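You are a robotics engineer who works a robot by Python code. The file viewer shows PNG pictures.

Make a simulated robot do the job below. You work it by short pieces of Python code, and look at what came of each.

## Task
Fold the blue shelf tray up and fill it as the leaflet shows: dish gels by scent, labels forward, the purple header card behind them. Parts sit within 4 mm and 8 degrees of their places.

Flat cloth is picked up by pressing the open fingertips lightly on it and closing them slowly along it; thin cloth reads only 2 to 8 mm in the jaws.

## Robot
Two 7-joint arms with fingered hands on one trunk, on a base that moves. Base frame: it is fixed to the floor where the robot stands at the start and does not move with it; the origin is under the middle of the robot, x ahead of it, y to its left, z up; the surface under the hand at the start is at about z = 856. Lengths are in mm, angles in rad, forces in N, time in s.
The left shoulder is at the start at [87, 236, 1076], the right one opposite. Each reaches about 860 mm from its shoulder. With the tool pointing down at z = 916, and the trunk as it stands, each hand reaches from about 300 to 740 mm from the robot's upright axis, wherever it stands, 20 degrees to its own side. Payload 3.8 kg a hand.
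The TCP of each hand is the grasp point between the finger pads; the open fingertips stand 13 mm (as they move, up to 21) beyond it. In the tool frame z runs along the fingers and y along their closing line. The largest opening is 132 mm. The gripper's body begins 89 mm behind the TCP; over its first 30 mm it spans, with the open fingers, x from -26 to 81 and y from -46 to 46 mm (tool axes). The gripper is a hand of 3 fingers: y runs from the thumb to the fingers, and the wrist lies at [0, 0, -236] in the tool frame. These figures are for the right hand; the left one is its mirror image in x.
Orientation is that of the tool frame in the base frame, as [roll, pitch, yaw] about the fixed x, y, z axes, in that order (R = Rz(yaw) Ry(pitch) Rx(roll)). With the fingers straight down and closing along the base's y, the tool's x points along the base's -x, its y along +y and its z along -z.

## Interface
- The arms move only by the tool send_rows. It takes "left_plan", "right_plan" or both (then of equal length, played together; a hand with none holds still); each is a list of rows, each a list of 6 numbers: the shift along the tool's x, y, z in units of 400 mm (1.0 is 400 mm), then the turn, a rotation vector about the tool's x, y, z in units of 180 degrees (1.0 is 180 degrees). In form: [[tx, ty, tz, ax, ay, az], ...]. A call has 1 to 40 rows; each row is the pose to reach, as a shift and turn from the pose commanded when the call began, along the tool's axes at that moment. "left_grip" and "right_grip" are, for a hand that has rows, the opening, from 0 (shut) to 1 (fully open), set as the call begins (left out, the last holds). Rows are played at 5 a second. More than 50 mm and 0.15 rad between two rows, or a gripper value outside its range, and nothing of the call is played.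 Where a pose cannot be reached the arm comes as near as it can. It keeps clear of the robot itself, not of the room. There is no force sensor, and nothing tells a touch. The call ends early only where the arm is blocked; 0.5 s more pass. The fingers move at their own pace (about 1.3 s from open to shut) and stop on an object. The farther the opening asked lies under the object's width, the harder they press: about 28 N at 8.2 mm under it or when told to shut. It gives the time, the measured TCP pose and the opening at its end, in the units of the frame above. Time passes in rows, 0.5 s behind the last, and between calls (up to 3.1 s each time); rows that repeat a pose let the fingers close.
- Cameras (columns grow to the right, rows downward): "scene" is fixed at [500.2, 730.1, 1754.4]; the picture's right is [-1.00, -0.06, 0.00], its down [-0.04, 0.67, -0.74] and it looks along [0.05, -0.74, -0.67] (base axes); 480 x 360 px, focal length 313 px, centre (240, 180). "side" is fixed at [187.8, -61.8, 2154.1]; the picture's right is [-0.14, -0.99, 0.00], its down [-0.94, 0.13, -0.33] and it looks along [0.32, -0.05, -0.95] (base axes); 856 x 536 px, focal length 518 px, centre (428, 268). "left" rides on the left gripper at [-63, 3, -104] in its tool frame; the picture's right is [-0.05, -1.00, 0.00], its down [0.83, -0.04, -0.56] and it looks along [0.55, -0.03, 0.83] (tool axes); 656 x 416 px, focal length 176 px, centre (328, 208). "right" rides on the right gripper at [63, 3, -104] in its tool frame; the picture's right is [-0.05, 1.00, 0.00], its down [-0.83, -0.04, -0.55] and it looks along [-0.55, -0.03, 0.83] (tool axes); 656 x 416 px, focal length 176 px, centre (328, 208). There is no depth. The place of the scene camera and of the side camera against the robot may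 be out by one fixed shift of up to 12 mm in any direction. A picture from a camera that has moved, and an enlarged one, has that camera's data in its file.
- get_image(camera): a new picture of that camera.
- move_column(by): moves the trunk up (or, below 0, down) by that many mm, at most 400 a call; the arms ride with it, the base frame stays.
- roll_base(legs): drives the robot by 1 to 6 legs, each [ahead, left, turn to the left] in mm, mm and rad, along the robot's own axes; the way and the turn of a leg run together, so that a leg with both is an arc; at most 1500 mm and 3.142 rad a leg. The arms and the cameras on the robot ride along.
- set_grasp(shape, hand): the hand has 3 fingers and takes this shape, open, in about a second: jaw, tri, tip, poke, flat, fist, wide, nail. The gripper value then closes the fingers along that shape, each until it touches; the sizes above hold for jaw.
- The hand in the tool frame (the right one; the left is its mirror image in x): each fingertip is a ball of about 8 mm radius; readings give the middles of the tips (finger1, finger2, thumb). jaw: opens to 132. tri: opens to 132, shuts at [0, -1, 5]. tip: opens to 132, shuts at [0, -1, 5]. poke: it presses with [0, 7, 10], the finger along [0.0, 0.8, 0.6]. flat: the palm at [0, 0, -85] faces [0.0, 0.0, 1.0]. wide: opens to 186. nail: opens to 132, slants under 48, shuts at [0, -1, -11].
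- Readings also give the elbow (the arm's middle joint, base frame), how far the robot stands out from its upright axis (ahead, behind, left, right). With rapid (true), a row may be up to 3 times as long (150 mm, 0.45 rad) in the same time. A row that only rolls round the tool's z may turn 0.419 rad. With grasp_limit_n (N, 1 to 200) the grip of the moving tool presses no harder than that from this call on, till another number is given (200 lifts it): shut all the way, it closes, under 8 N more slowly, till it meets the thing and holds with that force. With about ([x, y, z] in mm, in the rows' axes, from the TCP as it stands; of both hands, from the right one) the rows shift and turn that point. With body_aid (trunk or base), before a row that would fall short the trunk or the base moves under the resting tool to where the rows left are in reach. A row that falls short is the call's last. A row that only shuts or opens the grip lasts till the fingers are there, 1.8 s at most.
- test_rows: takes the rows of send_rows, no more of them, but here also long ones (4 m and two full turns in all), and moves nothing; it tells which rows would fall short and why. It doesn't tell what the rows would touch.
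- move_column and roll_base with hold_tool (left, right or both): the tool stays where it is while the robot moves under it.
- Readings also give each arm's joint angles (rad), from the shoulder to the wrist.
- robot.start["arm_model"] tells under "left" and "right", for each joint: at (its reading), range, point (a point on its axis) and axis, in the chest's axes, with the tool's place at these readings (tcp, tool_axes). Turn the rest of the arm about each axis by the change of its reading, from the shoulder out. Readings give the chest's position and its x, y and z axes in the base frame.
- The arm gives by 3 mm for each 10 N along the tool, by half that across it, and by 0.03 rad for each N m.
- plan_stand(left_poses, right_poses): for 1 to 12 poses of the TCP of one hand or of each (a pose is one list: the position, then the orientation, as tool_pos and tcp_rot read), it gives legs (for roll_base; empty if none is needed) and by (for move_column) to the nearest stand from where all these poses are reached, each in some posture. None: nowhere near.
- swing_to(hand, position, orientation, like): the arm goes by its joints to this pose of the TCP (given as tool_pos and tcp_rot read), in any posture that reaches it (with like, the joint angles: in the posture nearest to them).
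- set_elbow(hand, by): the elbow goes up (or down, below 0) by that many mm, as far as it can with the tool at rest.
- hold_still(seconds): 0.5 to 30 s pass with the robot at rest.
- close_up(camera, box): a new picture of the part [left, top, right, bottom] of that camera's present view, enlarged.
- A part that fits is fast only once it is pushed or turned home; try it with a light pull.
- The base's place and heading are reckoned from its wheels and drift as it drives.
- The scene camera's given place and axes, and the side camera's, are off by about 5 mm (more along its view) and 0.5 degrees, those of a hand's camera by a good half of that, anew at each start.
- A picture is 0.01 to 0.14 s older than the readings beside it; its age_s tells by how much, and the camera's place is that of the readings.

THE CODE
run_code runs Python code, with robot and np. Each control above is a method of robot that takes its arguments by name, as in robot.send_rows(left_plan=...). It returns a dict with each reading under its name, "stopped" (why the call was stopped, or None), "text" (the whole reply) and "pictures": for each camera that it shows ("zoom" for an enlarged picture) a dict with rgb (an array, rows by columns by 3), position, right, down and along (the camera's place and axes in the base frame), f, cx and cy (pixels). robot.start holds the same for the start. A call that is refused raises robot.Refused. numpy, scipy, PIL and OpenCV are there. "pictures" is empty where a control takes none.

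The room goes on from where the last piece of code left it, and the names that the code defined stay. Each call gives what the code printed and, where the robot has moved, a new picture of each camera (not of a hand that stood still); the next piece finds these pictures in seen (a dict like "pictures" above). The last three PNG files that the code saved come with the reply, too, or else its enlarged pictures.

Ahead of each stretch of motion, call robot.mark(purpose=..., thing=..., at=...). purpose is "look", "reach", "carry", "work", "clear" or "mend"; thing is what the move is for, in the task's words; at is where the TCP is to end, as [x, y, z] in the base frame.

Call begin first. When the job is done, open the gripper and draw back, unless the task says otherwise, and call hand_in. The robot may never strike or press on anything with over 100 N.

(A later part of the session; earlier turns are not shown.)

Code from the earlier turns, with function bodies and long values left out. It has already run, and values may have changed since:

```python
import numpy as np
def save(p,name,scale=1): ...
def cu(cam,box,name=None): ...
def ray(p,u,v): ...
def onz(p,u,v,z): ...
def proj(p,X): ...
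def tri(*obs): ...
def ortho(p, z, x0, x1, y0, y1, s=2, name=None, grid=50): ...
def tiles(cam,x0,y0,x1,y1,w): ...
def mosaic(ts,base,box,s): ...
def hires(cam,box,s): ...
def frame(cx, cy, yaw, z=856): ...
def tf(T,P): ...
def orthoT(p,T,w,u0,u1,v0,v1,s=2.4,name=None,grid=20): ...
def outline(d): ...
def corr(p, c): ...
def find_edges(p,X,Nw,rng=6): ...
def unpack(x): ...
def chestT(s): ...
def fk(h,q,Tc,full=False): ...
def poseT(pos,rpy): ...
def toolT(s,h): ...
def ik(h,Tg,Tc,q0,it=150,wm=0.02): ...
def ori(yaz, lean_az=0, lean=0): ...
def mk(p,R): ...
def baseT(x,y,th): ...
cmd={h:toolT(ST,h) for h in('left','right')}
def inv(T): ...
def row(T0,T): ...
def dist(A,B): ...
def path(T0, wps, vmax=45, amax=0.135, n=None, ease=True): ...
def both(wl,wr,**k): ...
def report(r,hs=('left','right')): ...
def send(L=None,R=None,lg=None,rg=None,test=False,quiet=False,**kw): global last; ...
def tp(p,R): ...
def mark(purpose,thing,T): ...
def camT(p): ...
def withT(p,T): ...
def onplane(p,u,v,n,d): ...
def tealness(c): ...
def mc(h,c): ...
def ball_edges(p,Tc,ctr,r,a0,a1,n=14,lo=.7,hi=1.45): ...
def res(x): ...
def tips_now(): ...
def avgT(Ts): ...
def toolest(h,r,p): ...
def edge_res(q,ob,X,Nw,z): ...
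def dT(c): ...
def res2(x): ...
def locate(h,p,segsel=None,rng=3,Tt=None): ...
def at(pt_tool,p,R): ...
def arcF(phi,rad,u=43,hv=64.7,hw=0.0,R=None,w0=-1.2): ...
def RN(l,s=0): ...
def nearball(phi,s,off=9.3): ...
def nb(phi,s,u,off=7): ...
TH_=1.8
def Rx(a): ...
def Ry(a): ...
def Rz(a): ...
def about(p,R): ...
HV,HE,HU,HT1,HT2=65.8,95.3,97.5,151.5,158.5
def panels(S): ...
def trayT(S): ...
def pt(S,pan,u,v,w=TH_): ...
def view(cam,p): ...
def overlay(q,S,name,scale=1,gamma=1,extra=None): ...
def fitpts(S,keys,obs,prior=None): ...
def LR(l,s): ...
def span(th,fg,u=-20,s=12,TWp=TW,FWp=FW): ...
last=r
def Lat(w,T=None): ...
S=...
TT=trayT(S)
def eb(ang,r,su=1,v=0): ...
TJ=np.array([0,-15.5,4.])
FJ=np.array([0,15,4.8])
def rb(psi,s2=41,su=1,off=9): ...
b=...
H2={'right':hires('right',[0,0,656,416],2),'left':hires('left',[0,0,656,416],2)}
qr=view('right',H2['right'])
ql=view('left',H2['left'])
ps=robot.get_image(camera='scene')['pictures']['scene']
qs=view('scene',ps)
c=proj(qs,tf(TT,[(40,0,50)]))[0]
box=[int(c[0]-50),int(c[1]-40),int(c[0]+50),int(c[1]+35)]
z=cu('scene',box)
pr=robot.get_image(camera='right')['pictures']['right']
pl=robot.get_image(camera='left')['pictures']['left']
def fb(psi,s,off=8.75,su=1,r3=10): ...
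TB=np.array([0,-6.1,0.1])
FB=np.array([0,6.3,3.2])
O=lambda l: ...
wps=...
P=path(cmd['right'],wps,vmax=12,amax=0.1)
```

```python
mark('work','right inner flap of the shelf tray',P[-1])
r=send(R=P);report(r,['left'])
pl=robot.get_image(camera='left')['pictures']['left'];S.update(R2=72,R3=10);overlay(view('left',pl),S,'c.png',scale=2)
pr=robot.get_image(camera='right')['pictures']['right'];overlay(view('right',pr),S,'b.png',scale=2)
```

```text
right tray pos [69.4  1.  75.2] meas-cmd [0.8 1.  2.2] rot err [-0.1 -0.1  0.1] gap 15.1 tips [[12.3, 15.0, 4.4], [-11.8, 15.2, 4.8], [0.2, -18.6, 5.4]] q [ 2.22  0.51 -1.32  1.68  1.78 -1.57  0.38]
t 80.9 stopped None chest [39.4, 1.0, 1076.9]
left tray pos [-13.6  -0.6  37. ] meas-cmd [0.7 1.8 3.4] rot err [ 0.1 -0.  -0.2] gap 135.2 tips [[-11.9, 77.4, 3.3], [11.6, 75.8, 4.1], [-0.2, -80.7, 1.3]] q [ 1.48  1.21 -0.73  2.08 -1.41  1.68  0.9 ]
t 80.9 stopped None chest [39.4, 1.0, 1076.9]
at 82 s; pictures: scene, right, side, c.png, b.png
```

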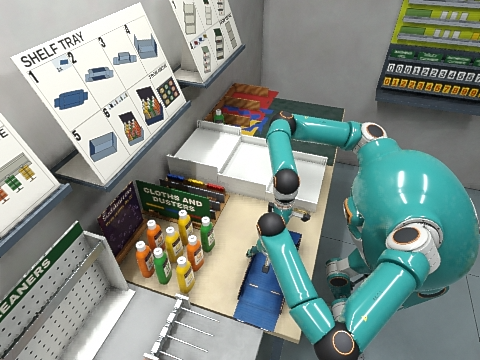

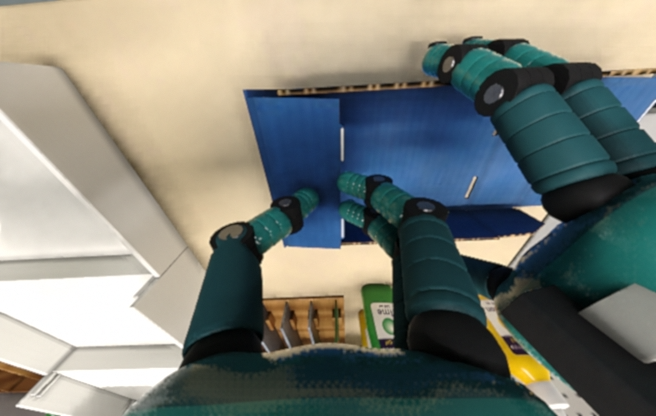

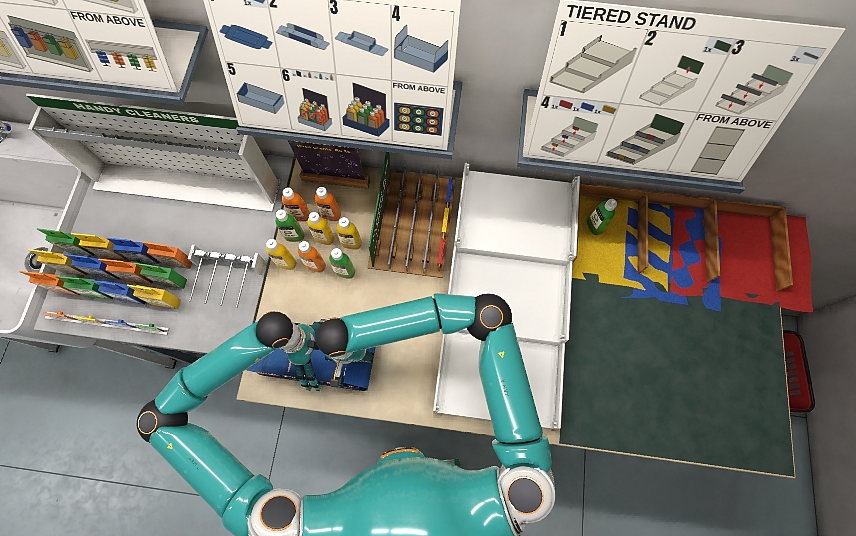

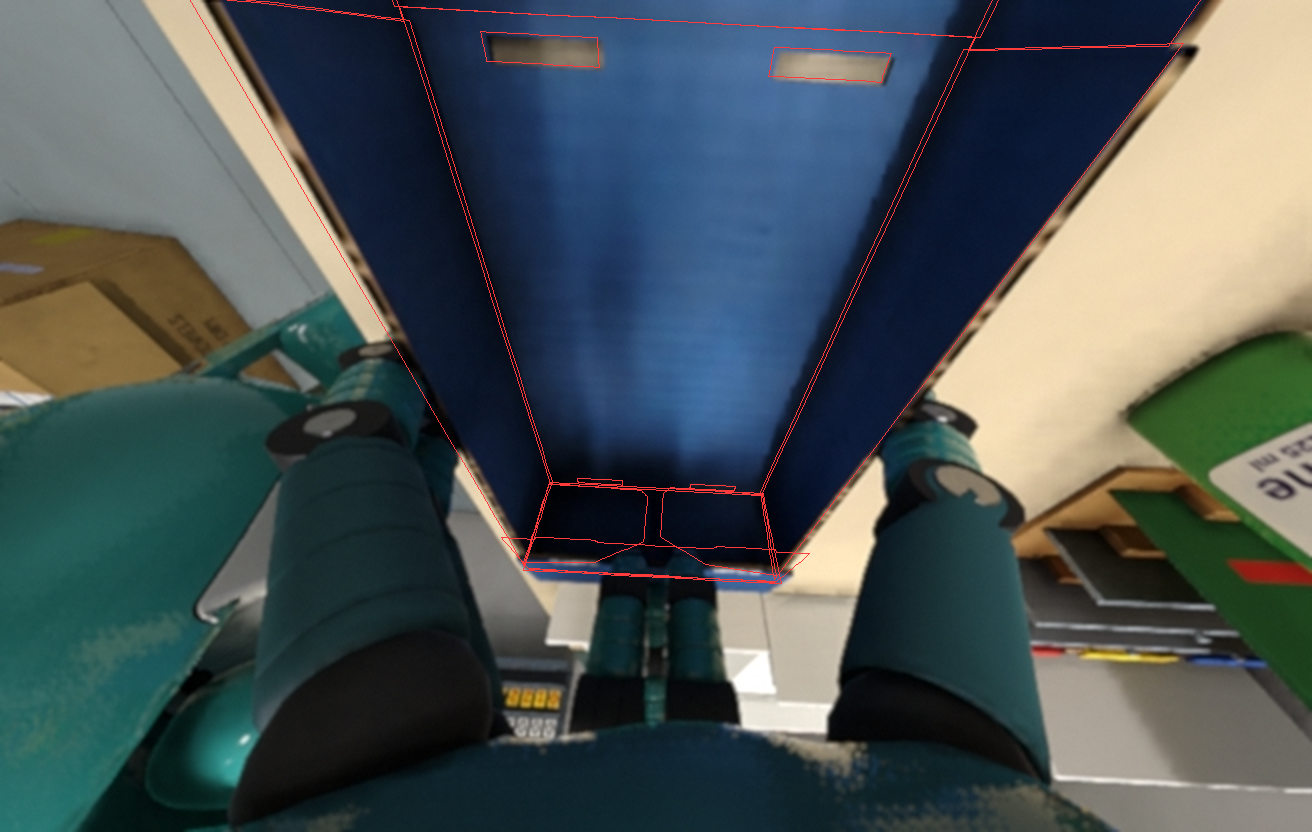

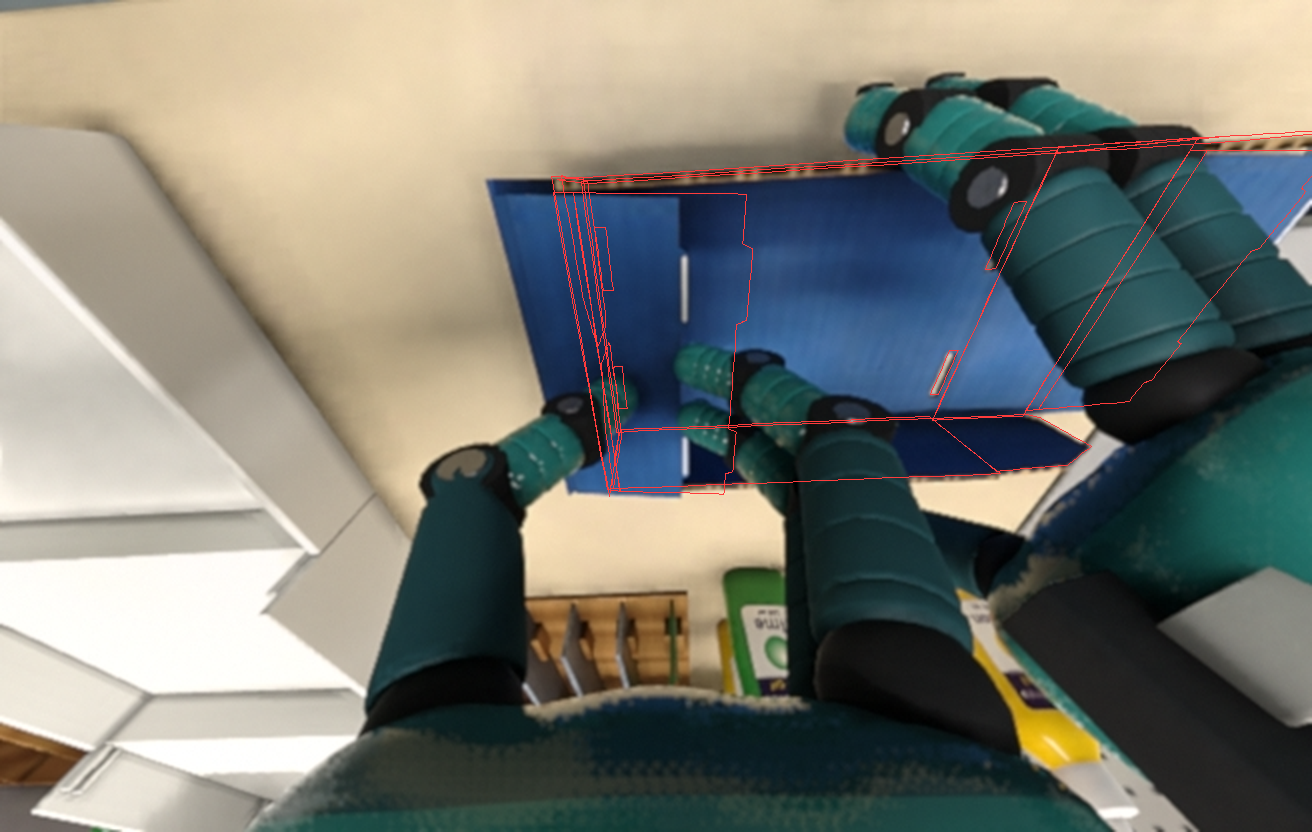

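```python
z=cu('right',[225,70,405,260]);qz=view('right',z);print(z['rgb'].shape)
overlay(qz,S,'a.png',scale=1.6)
z2=cu('left',[245,235,415,320]);qz2=view('left',z2);overlay(qz2,S,'b.png',scale=2,gamma=0.55)
print(tips_now()['right'], tf(inv(TT),tips_now()['right']))
```

```text
(416, 656, 3)
[[397. 105. 919.]
 [420.  98. 919.]
 [400.  73. 920.]] [[ 54.68 -12.07  68.3 ]
 [ 54.78  11.98  68.3 ]
 [ 84.47   0.    69.3 ]]
at 82 s; pictures: scene, side, a.png, b.png
```

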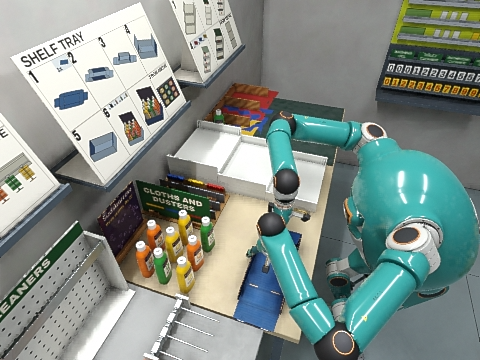

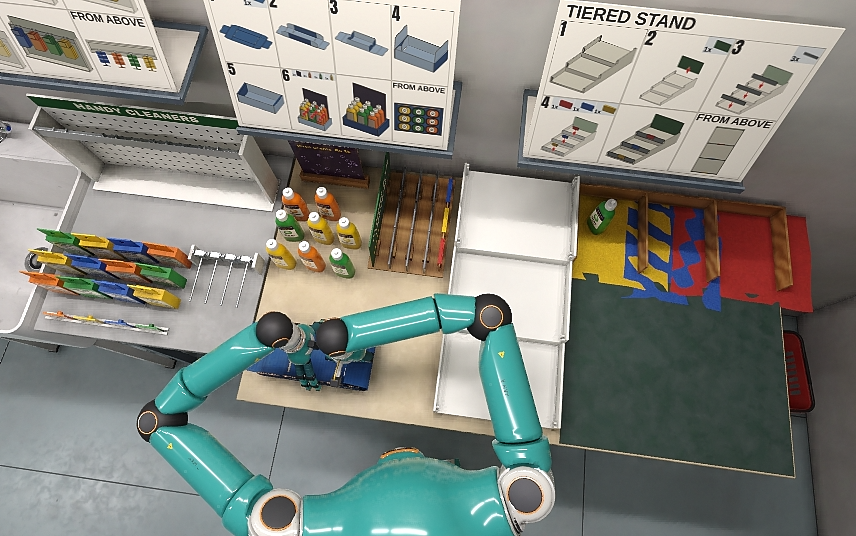

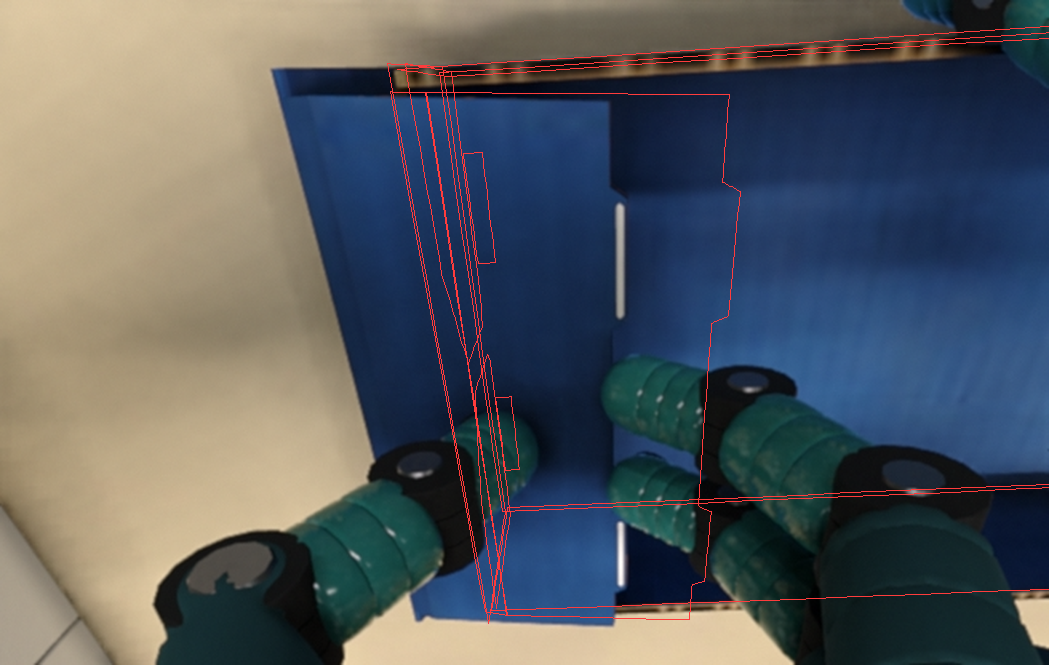

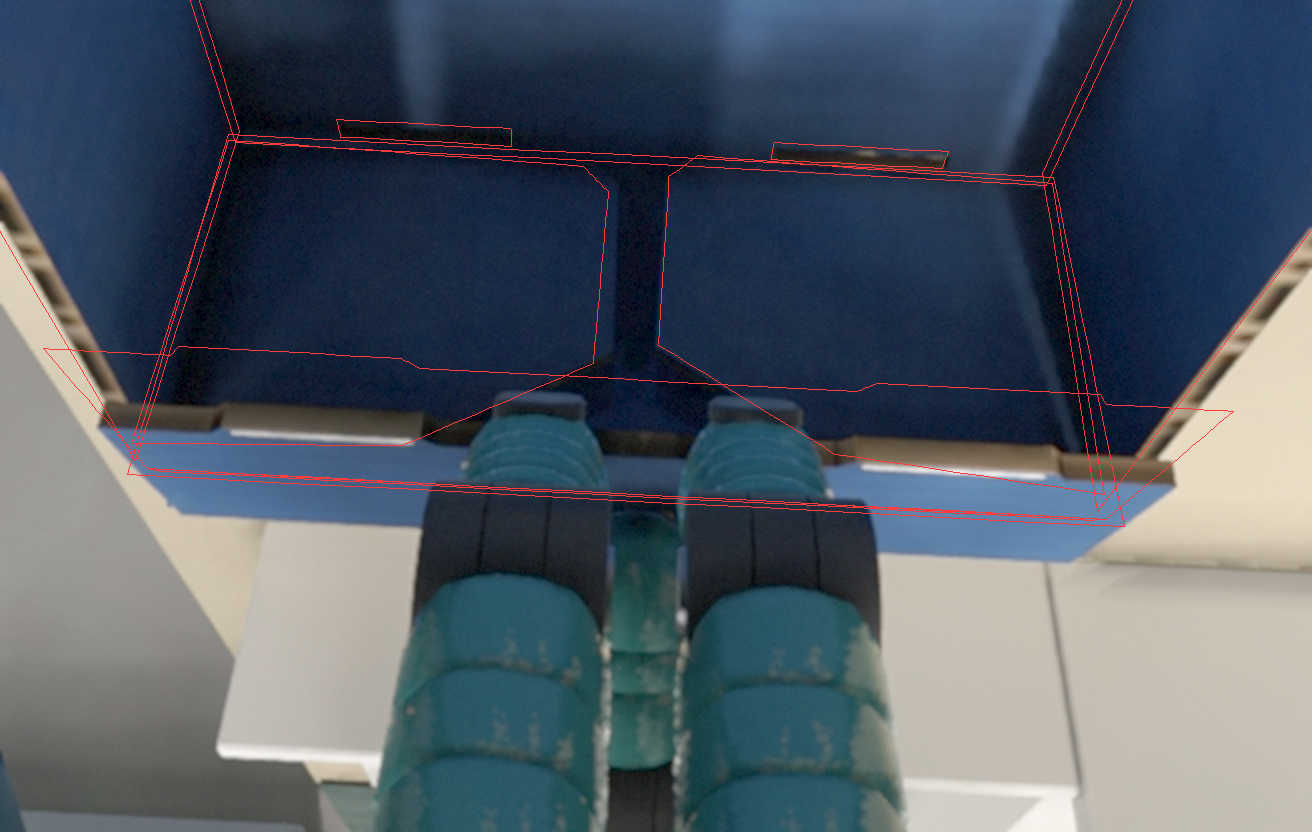

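```python
obs=[(qz,'R1',(HT1,-67,0),(272/1.6,68/1.6)),(qz,'R3',(209.2,-59.8,0),(609/1.6,101/1.6)),(qz,'R3',(209.2,59.8,0),(613/1.6,626/1.6)),(qz,'R1',(HT1,67,0),(417/1.6,620/1.6)),
(qz2,'R3',(209.2,-59.8,0),(99/2,428/2)),(qz2,'R3',(209.2,59.8,0),(1174/2,487/2)),(qz2,'R1',(HT1,-67,0),(180/2,514/2)),(qz2,'R1',(HT1,67,0),(1072/2,562/2))]
S=fitpts(S,['R1','R2','R3'],obs,prior={'R3':10})
overlay(qz,S,'a.png',scale=1.6);overlay(qz2,S,'b.png',scale=2,gamma=0.55)
pn=panels(S)
for k,u in(('R1',HT1),('R2',HT2),('R3',209.2)):print(k,tf(pn[k][0],[(u,0,0),(u,0,1.5)]).round(1).tolist())
print(TH_)
```

```text
{'x': 424.27, 'y': 153.91, 'yaw': -16.7, 'N': 88.62, 'F': 91.68, 'R1': 68.82, 'eRF': 90, 'eRN': 90, 'R2': 91.59, 'R3': 9.53, 'z': 850.7, 'ry': 0} res [0.6 0.8 0.9 1.1 0.6 0.4 2.3 1.8]
R1 [[117.8, 0.0, 50.9], [116.5, 0.0, 51.5]]
R2 [[110.7, 0.0, 54.4], [110.2, 0.0, 53.0]]
R3 [[60.7, 0.0, 63.3], [60.4, 0.0, 61.9]]
1.8
at 82 s; pictures: a.png, b.png
```

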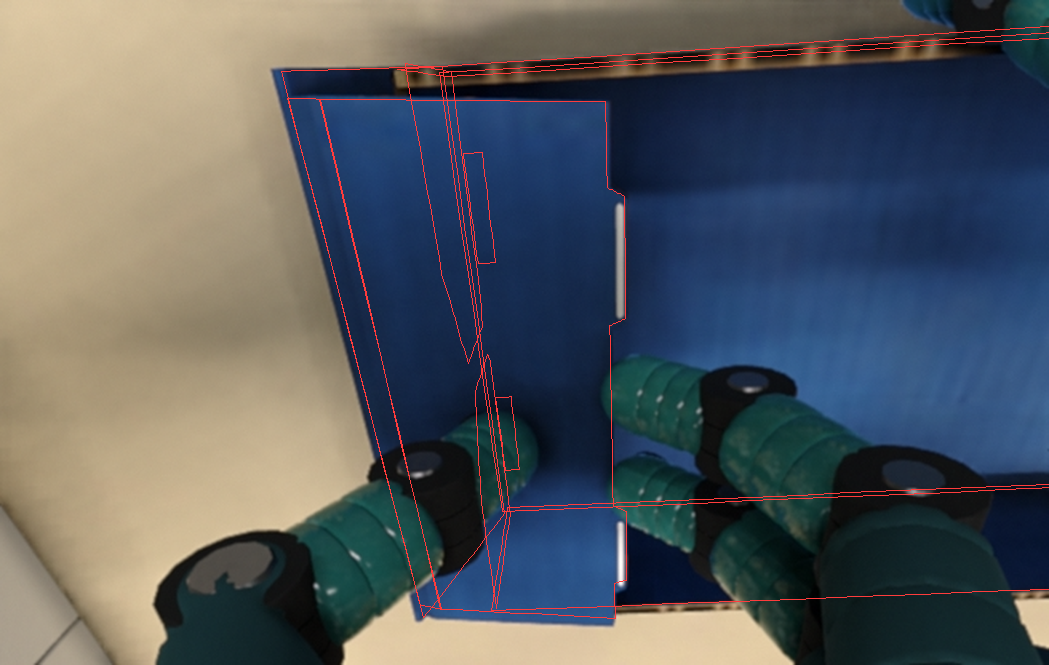

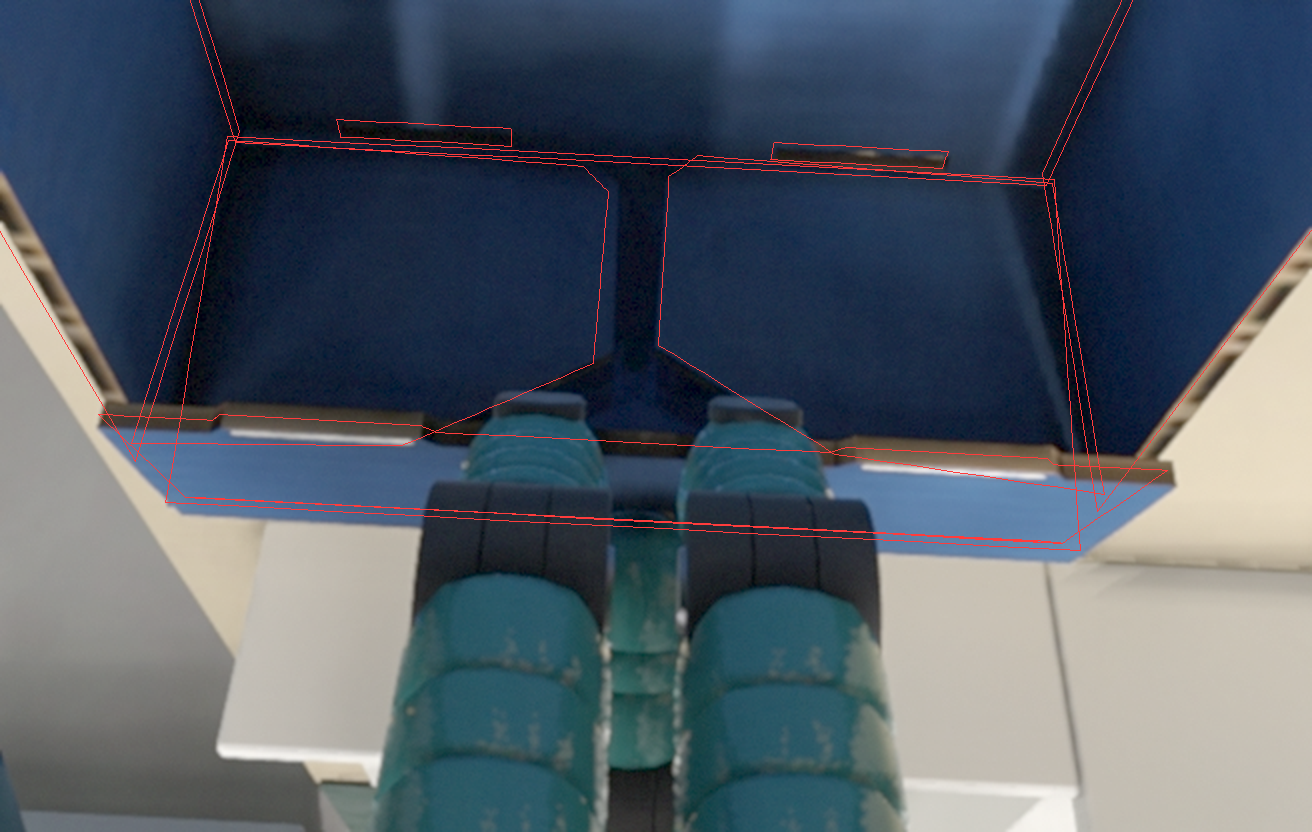

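```python
TB2=np.array([0,-18.6,5.4])
wps=[at(TB2,(87,0,67.3),O(11)),at(TB2,(85,0,66.5),O(22))]
P=path(cmd['right'],wps,amax=0.13,ease=False);print(len(P))
mark('mend','right inner flap of the shelf tray',P[-1])
r=send(R=P)
z=cu('right',[225,70,405,260]);qz=view('right',z)
overlay(qz,S,'a.png',scale=1.6)
z2=cu('left',[245,235,415,320]);qz2=view('left',z2);overlay(qz2,S,'b.png',scale=2,gamma=0.55)
```

```text
3
right tray pos [70.5 -0.1 79.5] meas-cmd [ 0.7 -0.1  1. ] rot err [ 0.1  0.1 -0. ] gap 13.8 tips [[12.3, 15.0, 4.4], [-11.8, 15.2, 4.8], [-0.3, -15.2, 3.7]] q [ 2.08  0.75 -1.24  2.02  1.56 -1.25  0.49]
t 82.6 stopped None chest [39.2, 0.3, 1077.9]
at 83 s; pictures: scene, right, side, a.png, b.png
```

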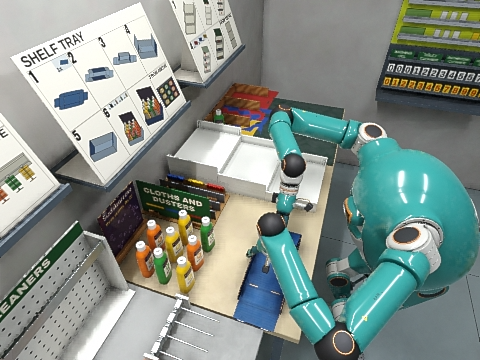

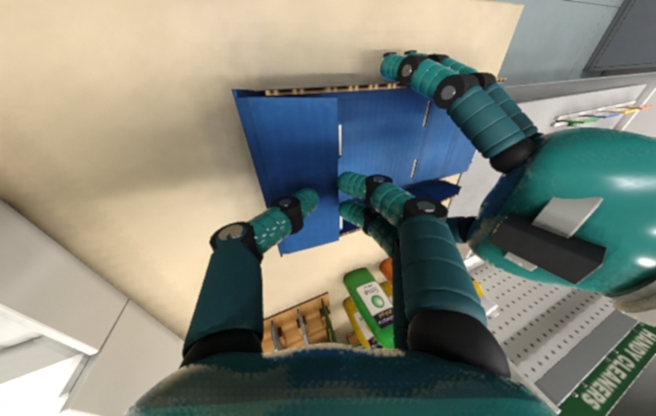

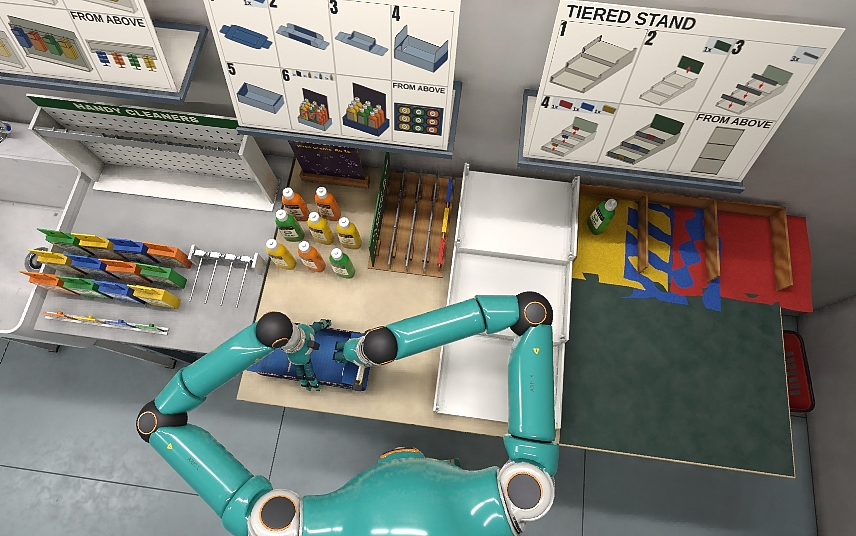

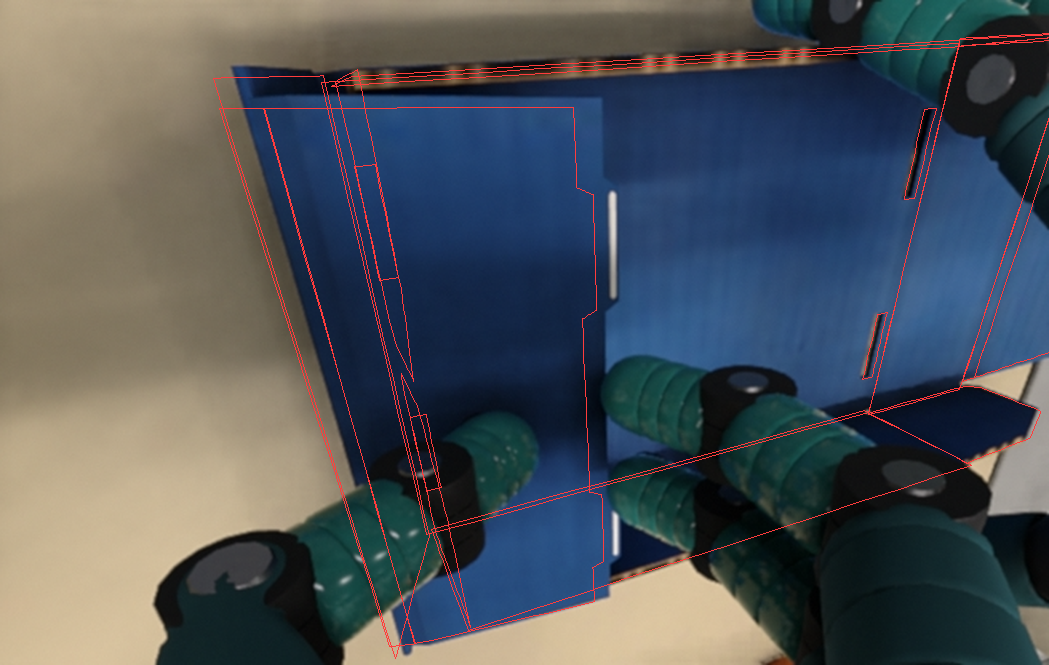

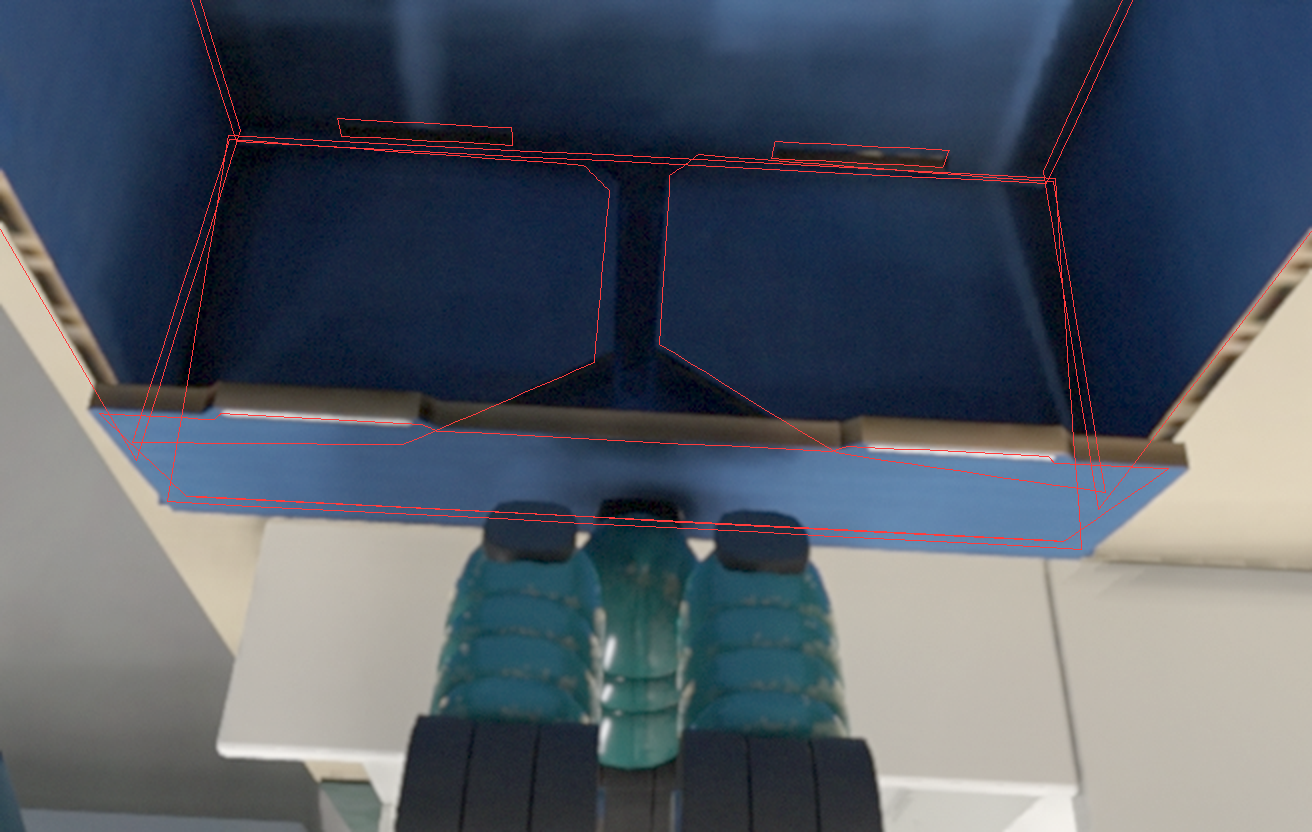

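```python
wps=[tp((72,0,76),O(20)),tp((76,0,73.5),O(10)),tp((79,0,72.5),O(0))]
P=path(cmd['right'],wps,amax=0.13,ease=False,n=4);print(len(P))
mark('work','right inner flap of the shelf tray',P[-1])
r=send(R=P,rg=0.0)
z=cu('right',[225,70,405,260]);qz=view('right',z)
overlay(qz,S,'a.png',scale=1.6)
z2=cu('left',[245,235,415,320]);qz2=view('left',z2);overlay(qz2,S,'b.png',scale=2,gamma=0.55)
```

```text
4
right tray pos [80.1  0.3 73.6] meas-cmd [1.1 0.3 1.1] rot err [-0.1 -0.2  0.1] gap 0.1 tips [[12.0, 2.3, 3.7], [-12.2, 1.0, 2.4], [-0.1, -0.9, 1.3]] q [ 2.21  0.53 -1.32  1.72  1.78 -1.56  0.39]
t 83.9 stopped None chest [39.3, 0.2, 1077.9]
at 84 s; pictures: scene, right, side, a.png, b.png
```

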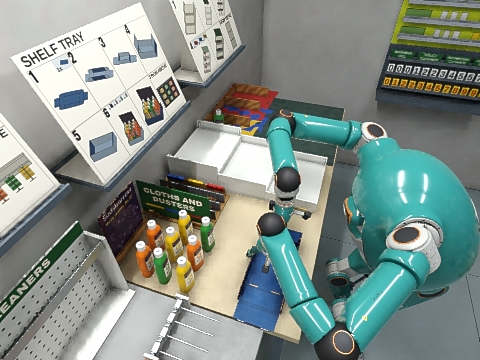

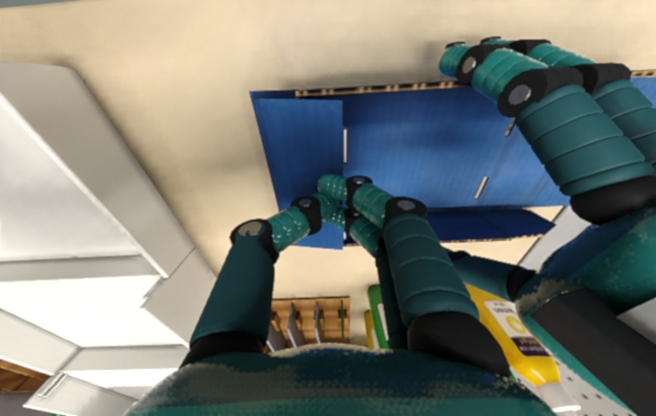

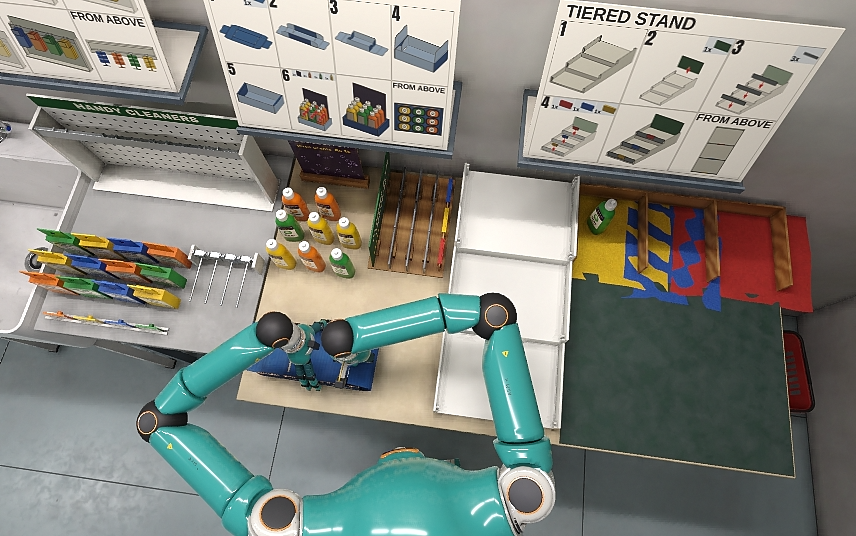

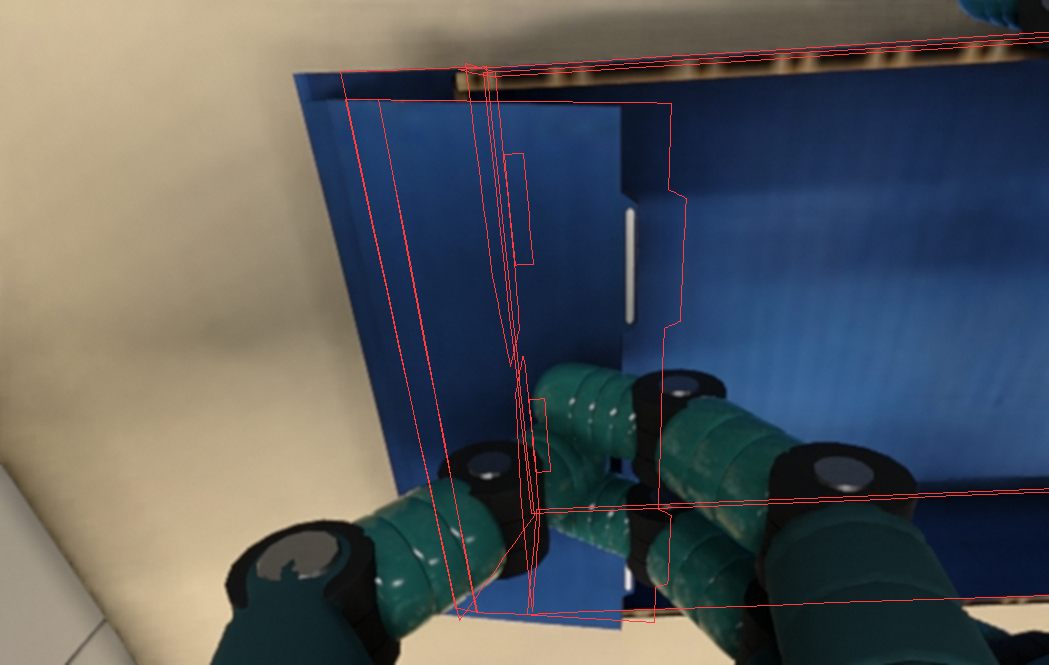

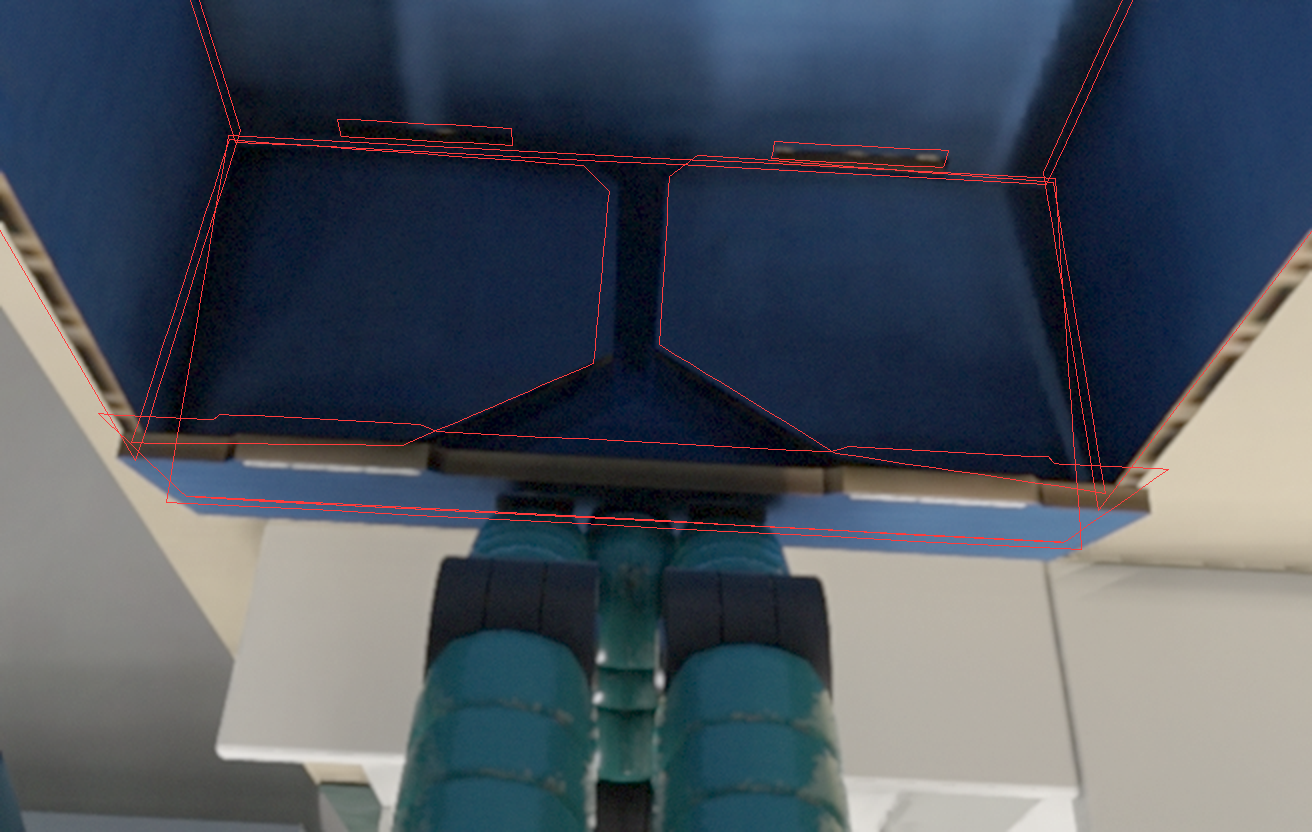

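```python
P=[tp((84,0,72.5),O(0)),tp((87,0,72),O(0)),tp((88,0,71),O(0))]
mark('work','right inner flap of the shelf tray',P[-1])
r=send(R=P,rg=46/186)
z=cu('right',[200,70,405,260]);qz=view('right',z)
S.update(R1=82,R2=80,R3=10)
overlay(qz,S,'a.png',scale=1.6)
z2=cu('left',[245,235,415,320]);qz2=view('left',z2);overlay(qz2,S,'b.png',scale=2,gamma=0.55)
```

```text
right tray pos [88.9 -0.4 71.5] meas-cmd [ 0.9 -0.4  0.5] rot err [-0.1  0.   0.1] gap 51.3 tips [[11.7, 35.2, 4.8], [-11.3, 37.1, 4.7], [-0.6, -32.1, 3.6]] q [ 2.21  0.57 -1.34  1.76  1.79 -1.54  0.4 ]
t 85.1 stopped None chest [39.3, 0.2, 1077.8]
at 85 s; pictures: scene, right, side, a.png, b.png
```

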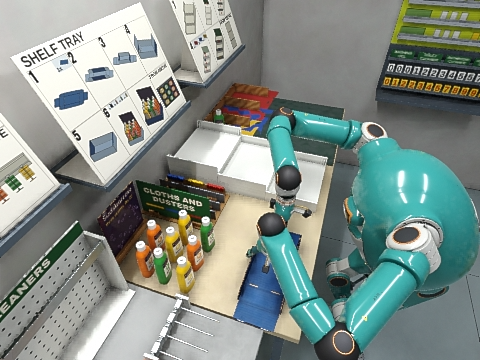

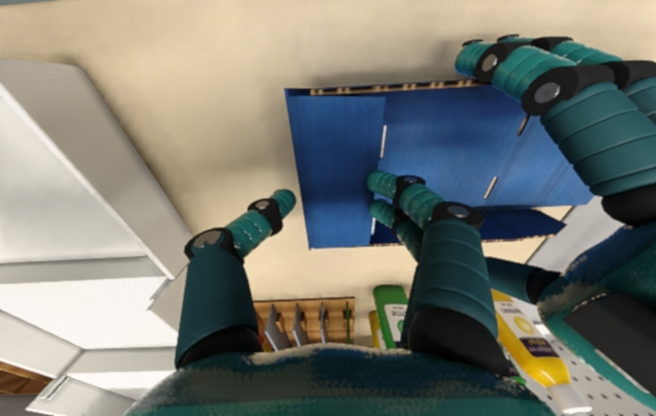

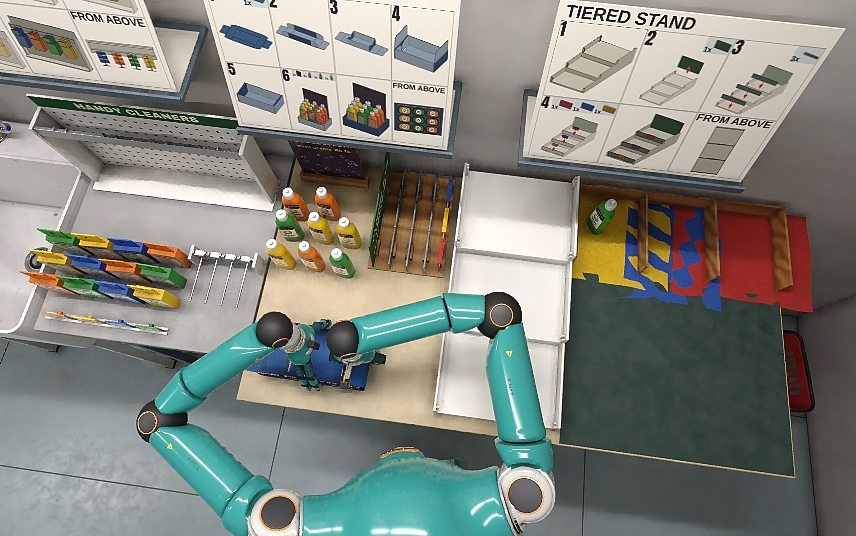

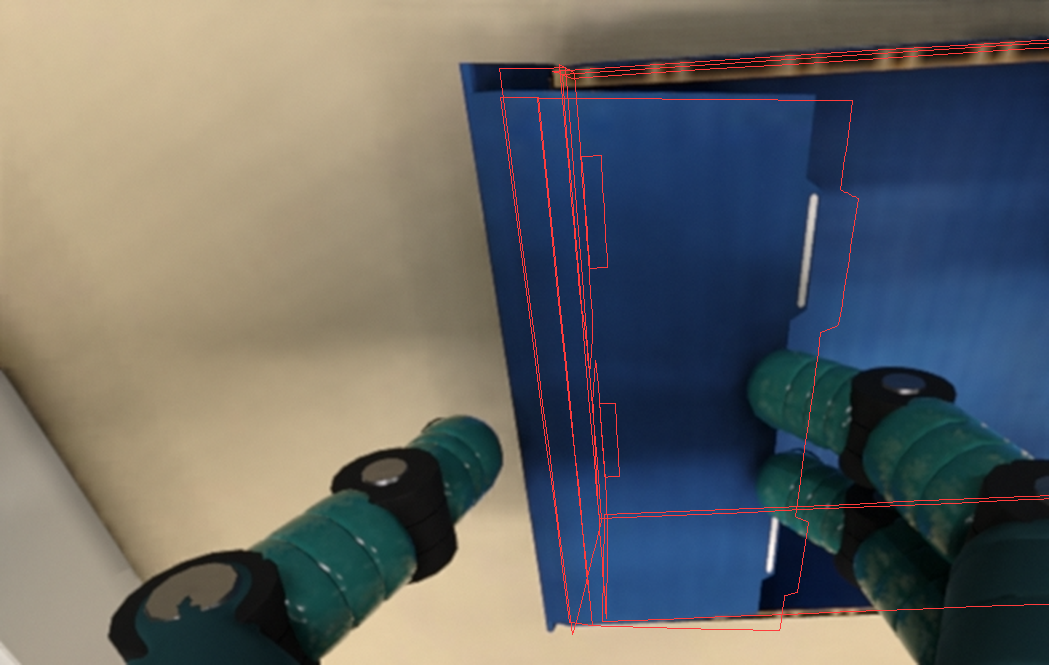

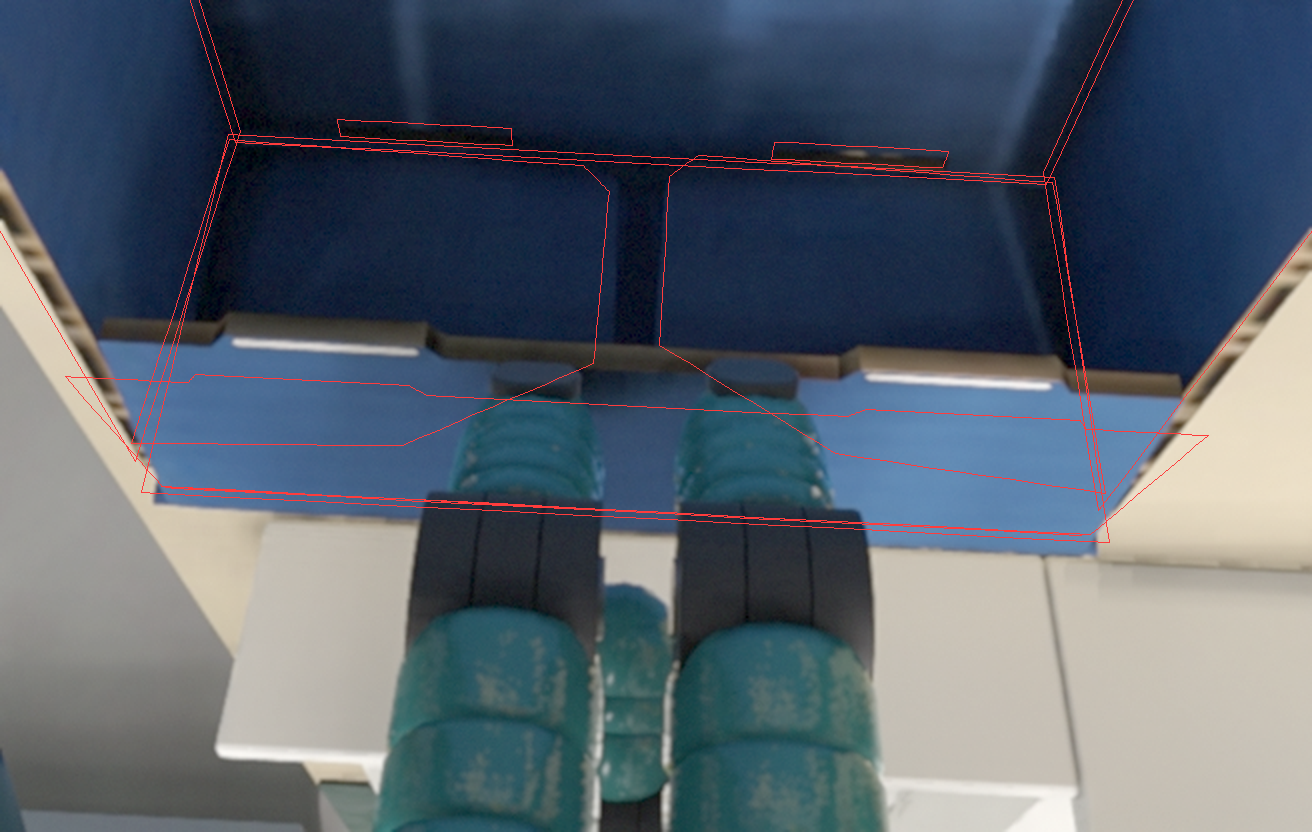

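```python
obs=[(qz,'R1',(HT1,-67,0),(460/1.6,63/1.6)),(qz,'R3',(209.2,-59.8,0),(815/1.6,96/1.6)),(qz,'R3',(209.2,59.8,0),(759/1.6,610/1.6)),(qz,'R1',(HT1,67,0),(548/1.6,631/1.6)),
(qz2,'R3',(209.2,-59.8,0),(98/2,340/2)),(qz2,'R3',(209.2,59.8,0),(1183/2,396/2)),(qz2,'R1',(HT1,-67,0),(155/2,503/2)),(qz2,'R1',(HT1,67,0),(1097/2,553/2))]
S=fitpts(S,['R1','R2','R3'],obs,prior={'R3':10})
pn=panels(S)
for k,u in(('R1',HT1),('R2',HT2),('R3',209.2)):print(k,tf(pn[k][0],[(u,0,0),(u,0,1.5)]).round(1).tolist())
# nail tips on the planes v=+-12
for px,v in(((537,364),-11.5),((752,360),11.5)):
    o,d=ray(qz2,px[0]/2,px[1]/2);o=tf(inv(TT),[o])[0];d=TT[:3,:3].T@d
    print([ (o+d*(u-o[0])/d[0]).round(1).tolist() for u in (50,53,56)])
z3=cu('left',[300,255,360,295]);save(z3,'a.png',2)
```

```text
{'x': 424.27, 'y': 153.91, 'yaw': -16.7, 'N': 88.62, 'F': 91.68, 'R1': 76.59, 'eRF': 90, 'eRN': 90, 'R2': 92.94, 'R3': 9.76, 'z': 850.7, 'ry': 0} res [1.1 0.7 1.  0.6 0.4 0.4 0.3 0.6]
R1 [[110.9, 0.0, 53.2], [109.4, 0.0, 53.6]]
R2 [[103.3, 0.0, 55.6], [103.0, 0.0, 54.1]]
R3 [[52.5, 0.0, 56.2], [52.4, 0.0, 54.7]]
[[50.0, -10.9, 57.8], [53.0, -11.1, 56.5], [56.0, -11.3, 55.1]]
[[50.0, 12.4, 56.1], [53.0, 12.7, 54.7], [56.0, 13.0, 53.3]]
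at 85 s; pictures: a.png
```

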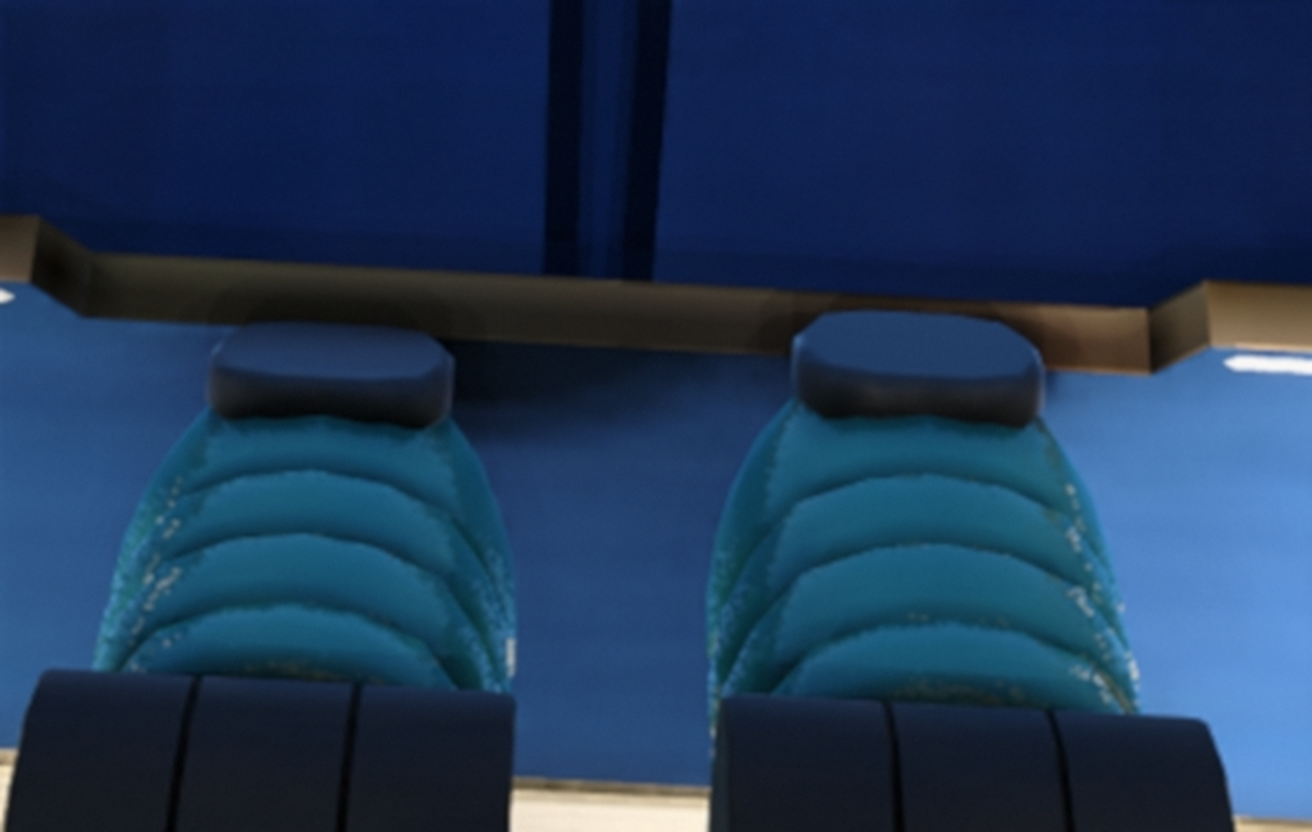

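```python
NT=np.array([0,36,15.])
p0=tf(inv(TT)@cmd['right'],[NT])[0];print(p0)
P=[at(NT,p0+[0.3*i,0,0],O(l)) for i,l in enumerate((6,13,20))]
print((inv(TT)@P[-1])[:3,3])
mark('work','right inner flap of the shelf tray',P[-1])
r=send(R=P)
z=cu('right',[200,70,405,260]);qz=view('right',z)
overlay(qz,S,'a.png',scale=1.6)
z2=cu('left',[245,235,415,320]);qz2=view('left',z2);overlay(qz2,S,'b.png',scale=2,gamma=0.55)
```

```text
[52.  0. 56.]
[91.56  0.   57.78]
right tray pos [91.8 -0.1 56.5] meas-cmd [ 0.2 -0.1 -1.3] rot err [ 0.4  0.1 -0.1] gap 45.4 tips [[12.8, 28.7, 6.2], [-12.1, 31.0, 4.2], [-0.6, -32.1, 3.6]] q [ 2.05  0.78 -1.28  2.08  1.54 -1.25  0.5 ]
t 86.3 stopped None chest [39.3, 0.2, 1077.8]
at 86 s; pictures: scene, right, side, a.png, b.png
```

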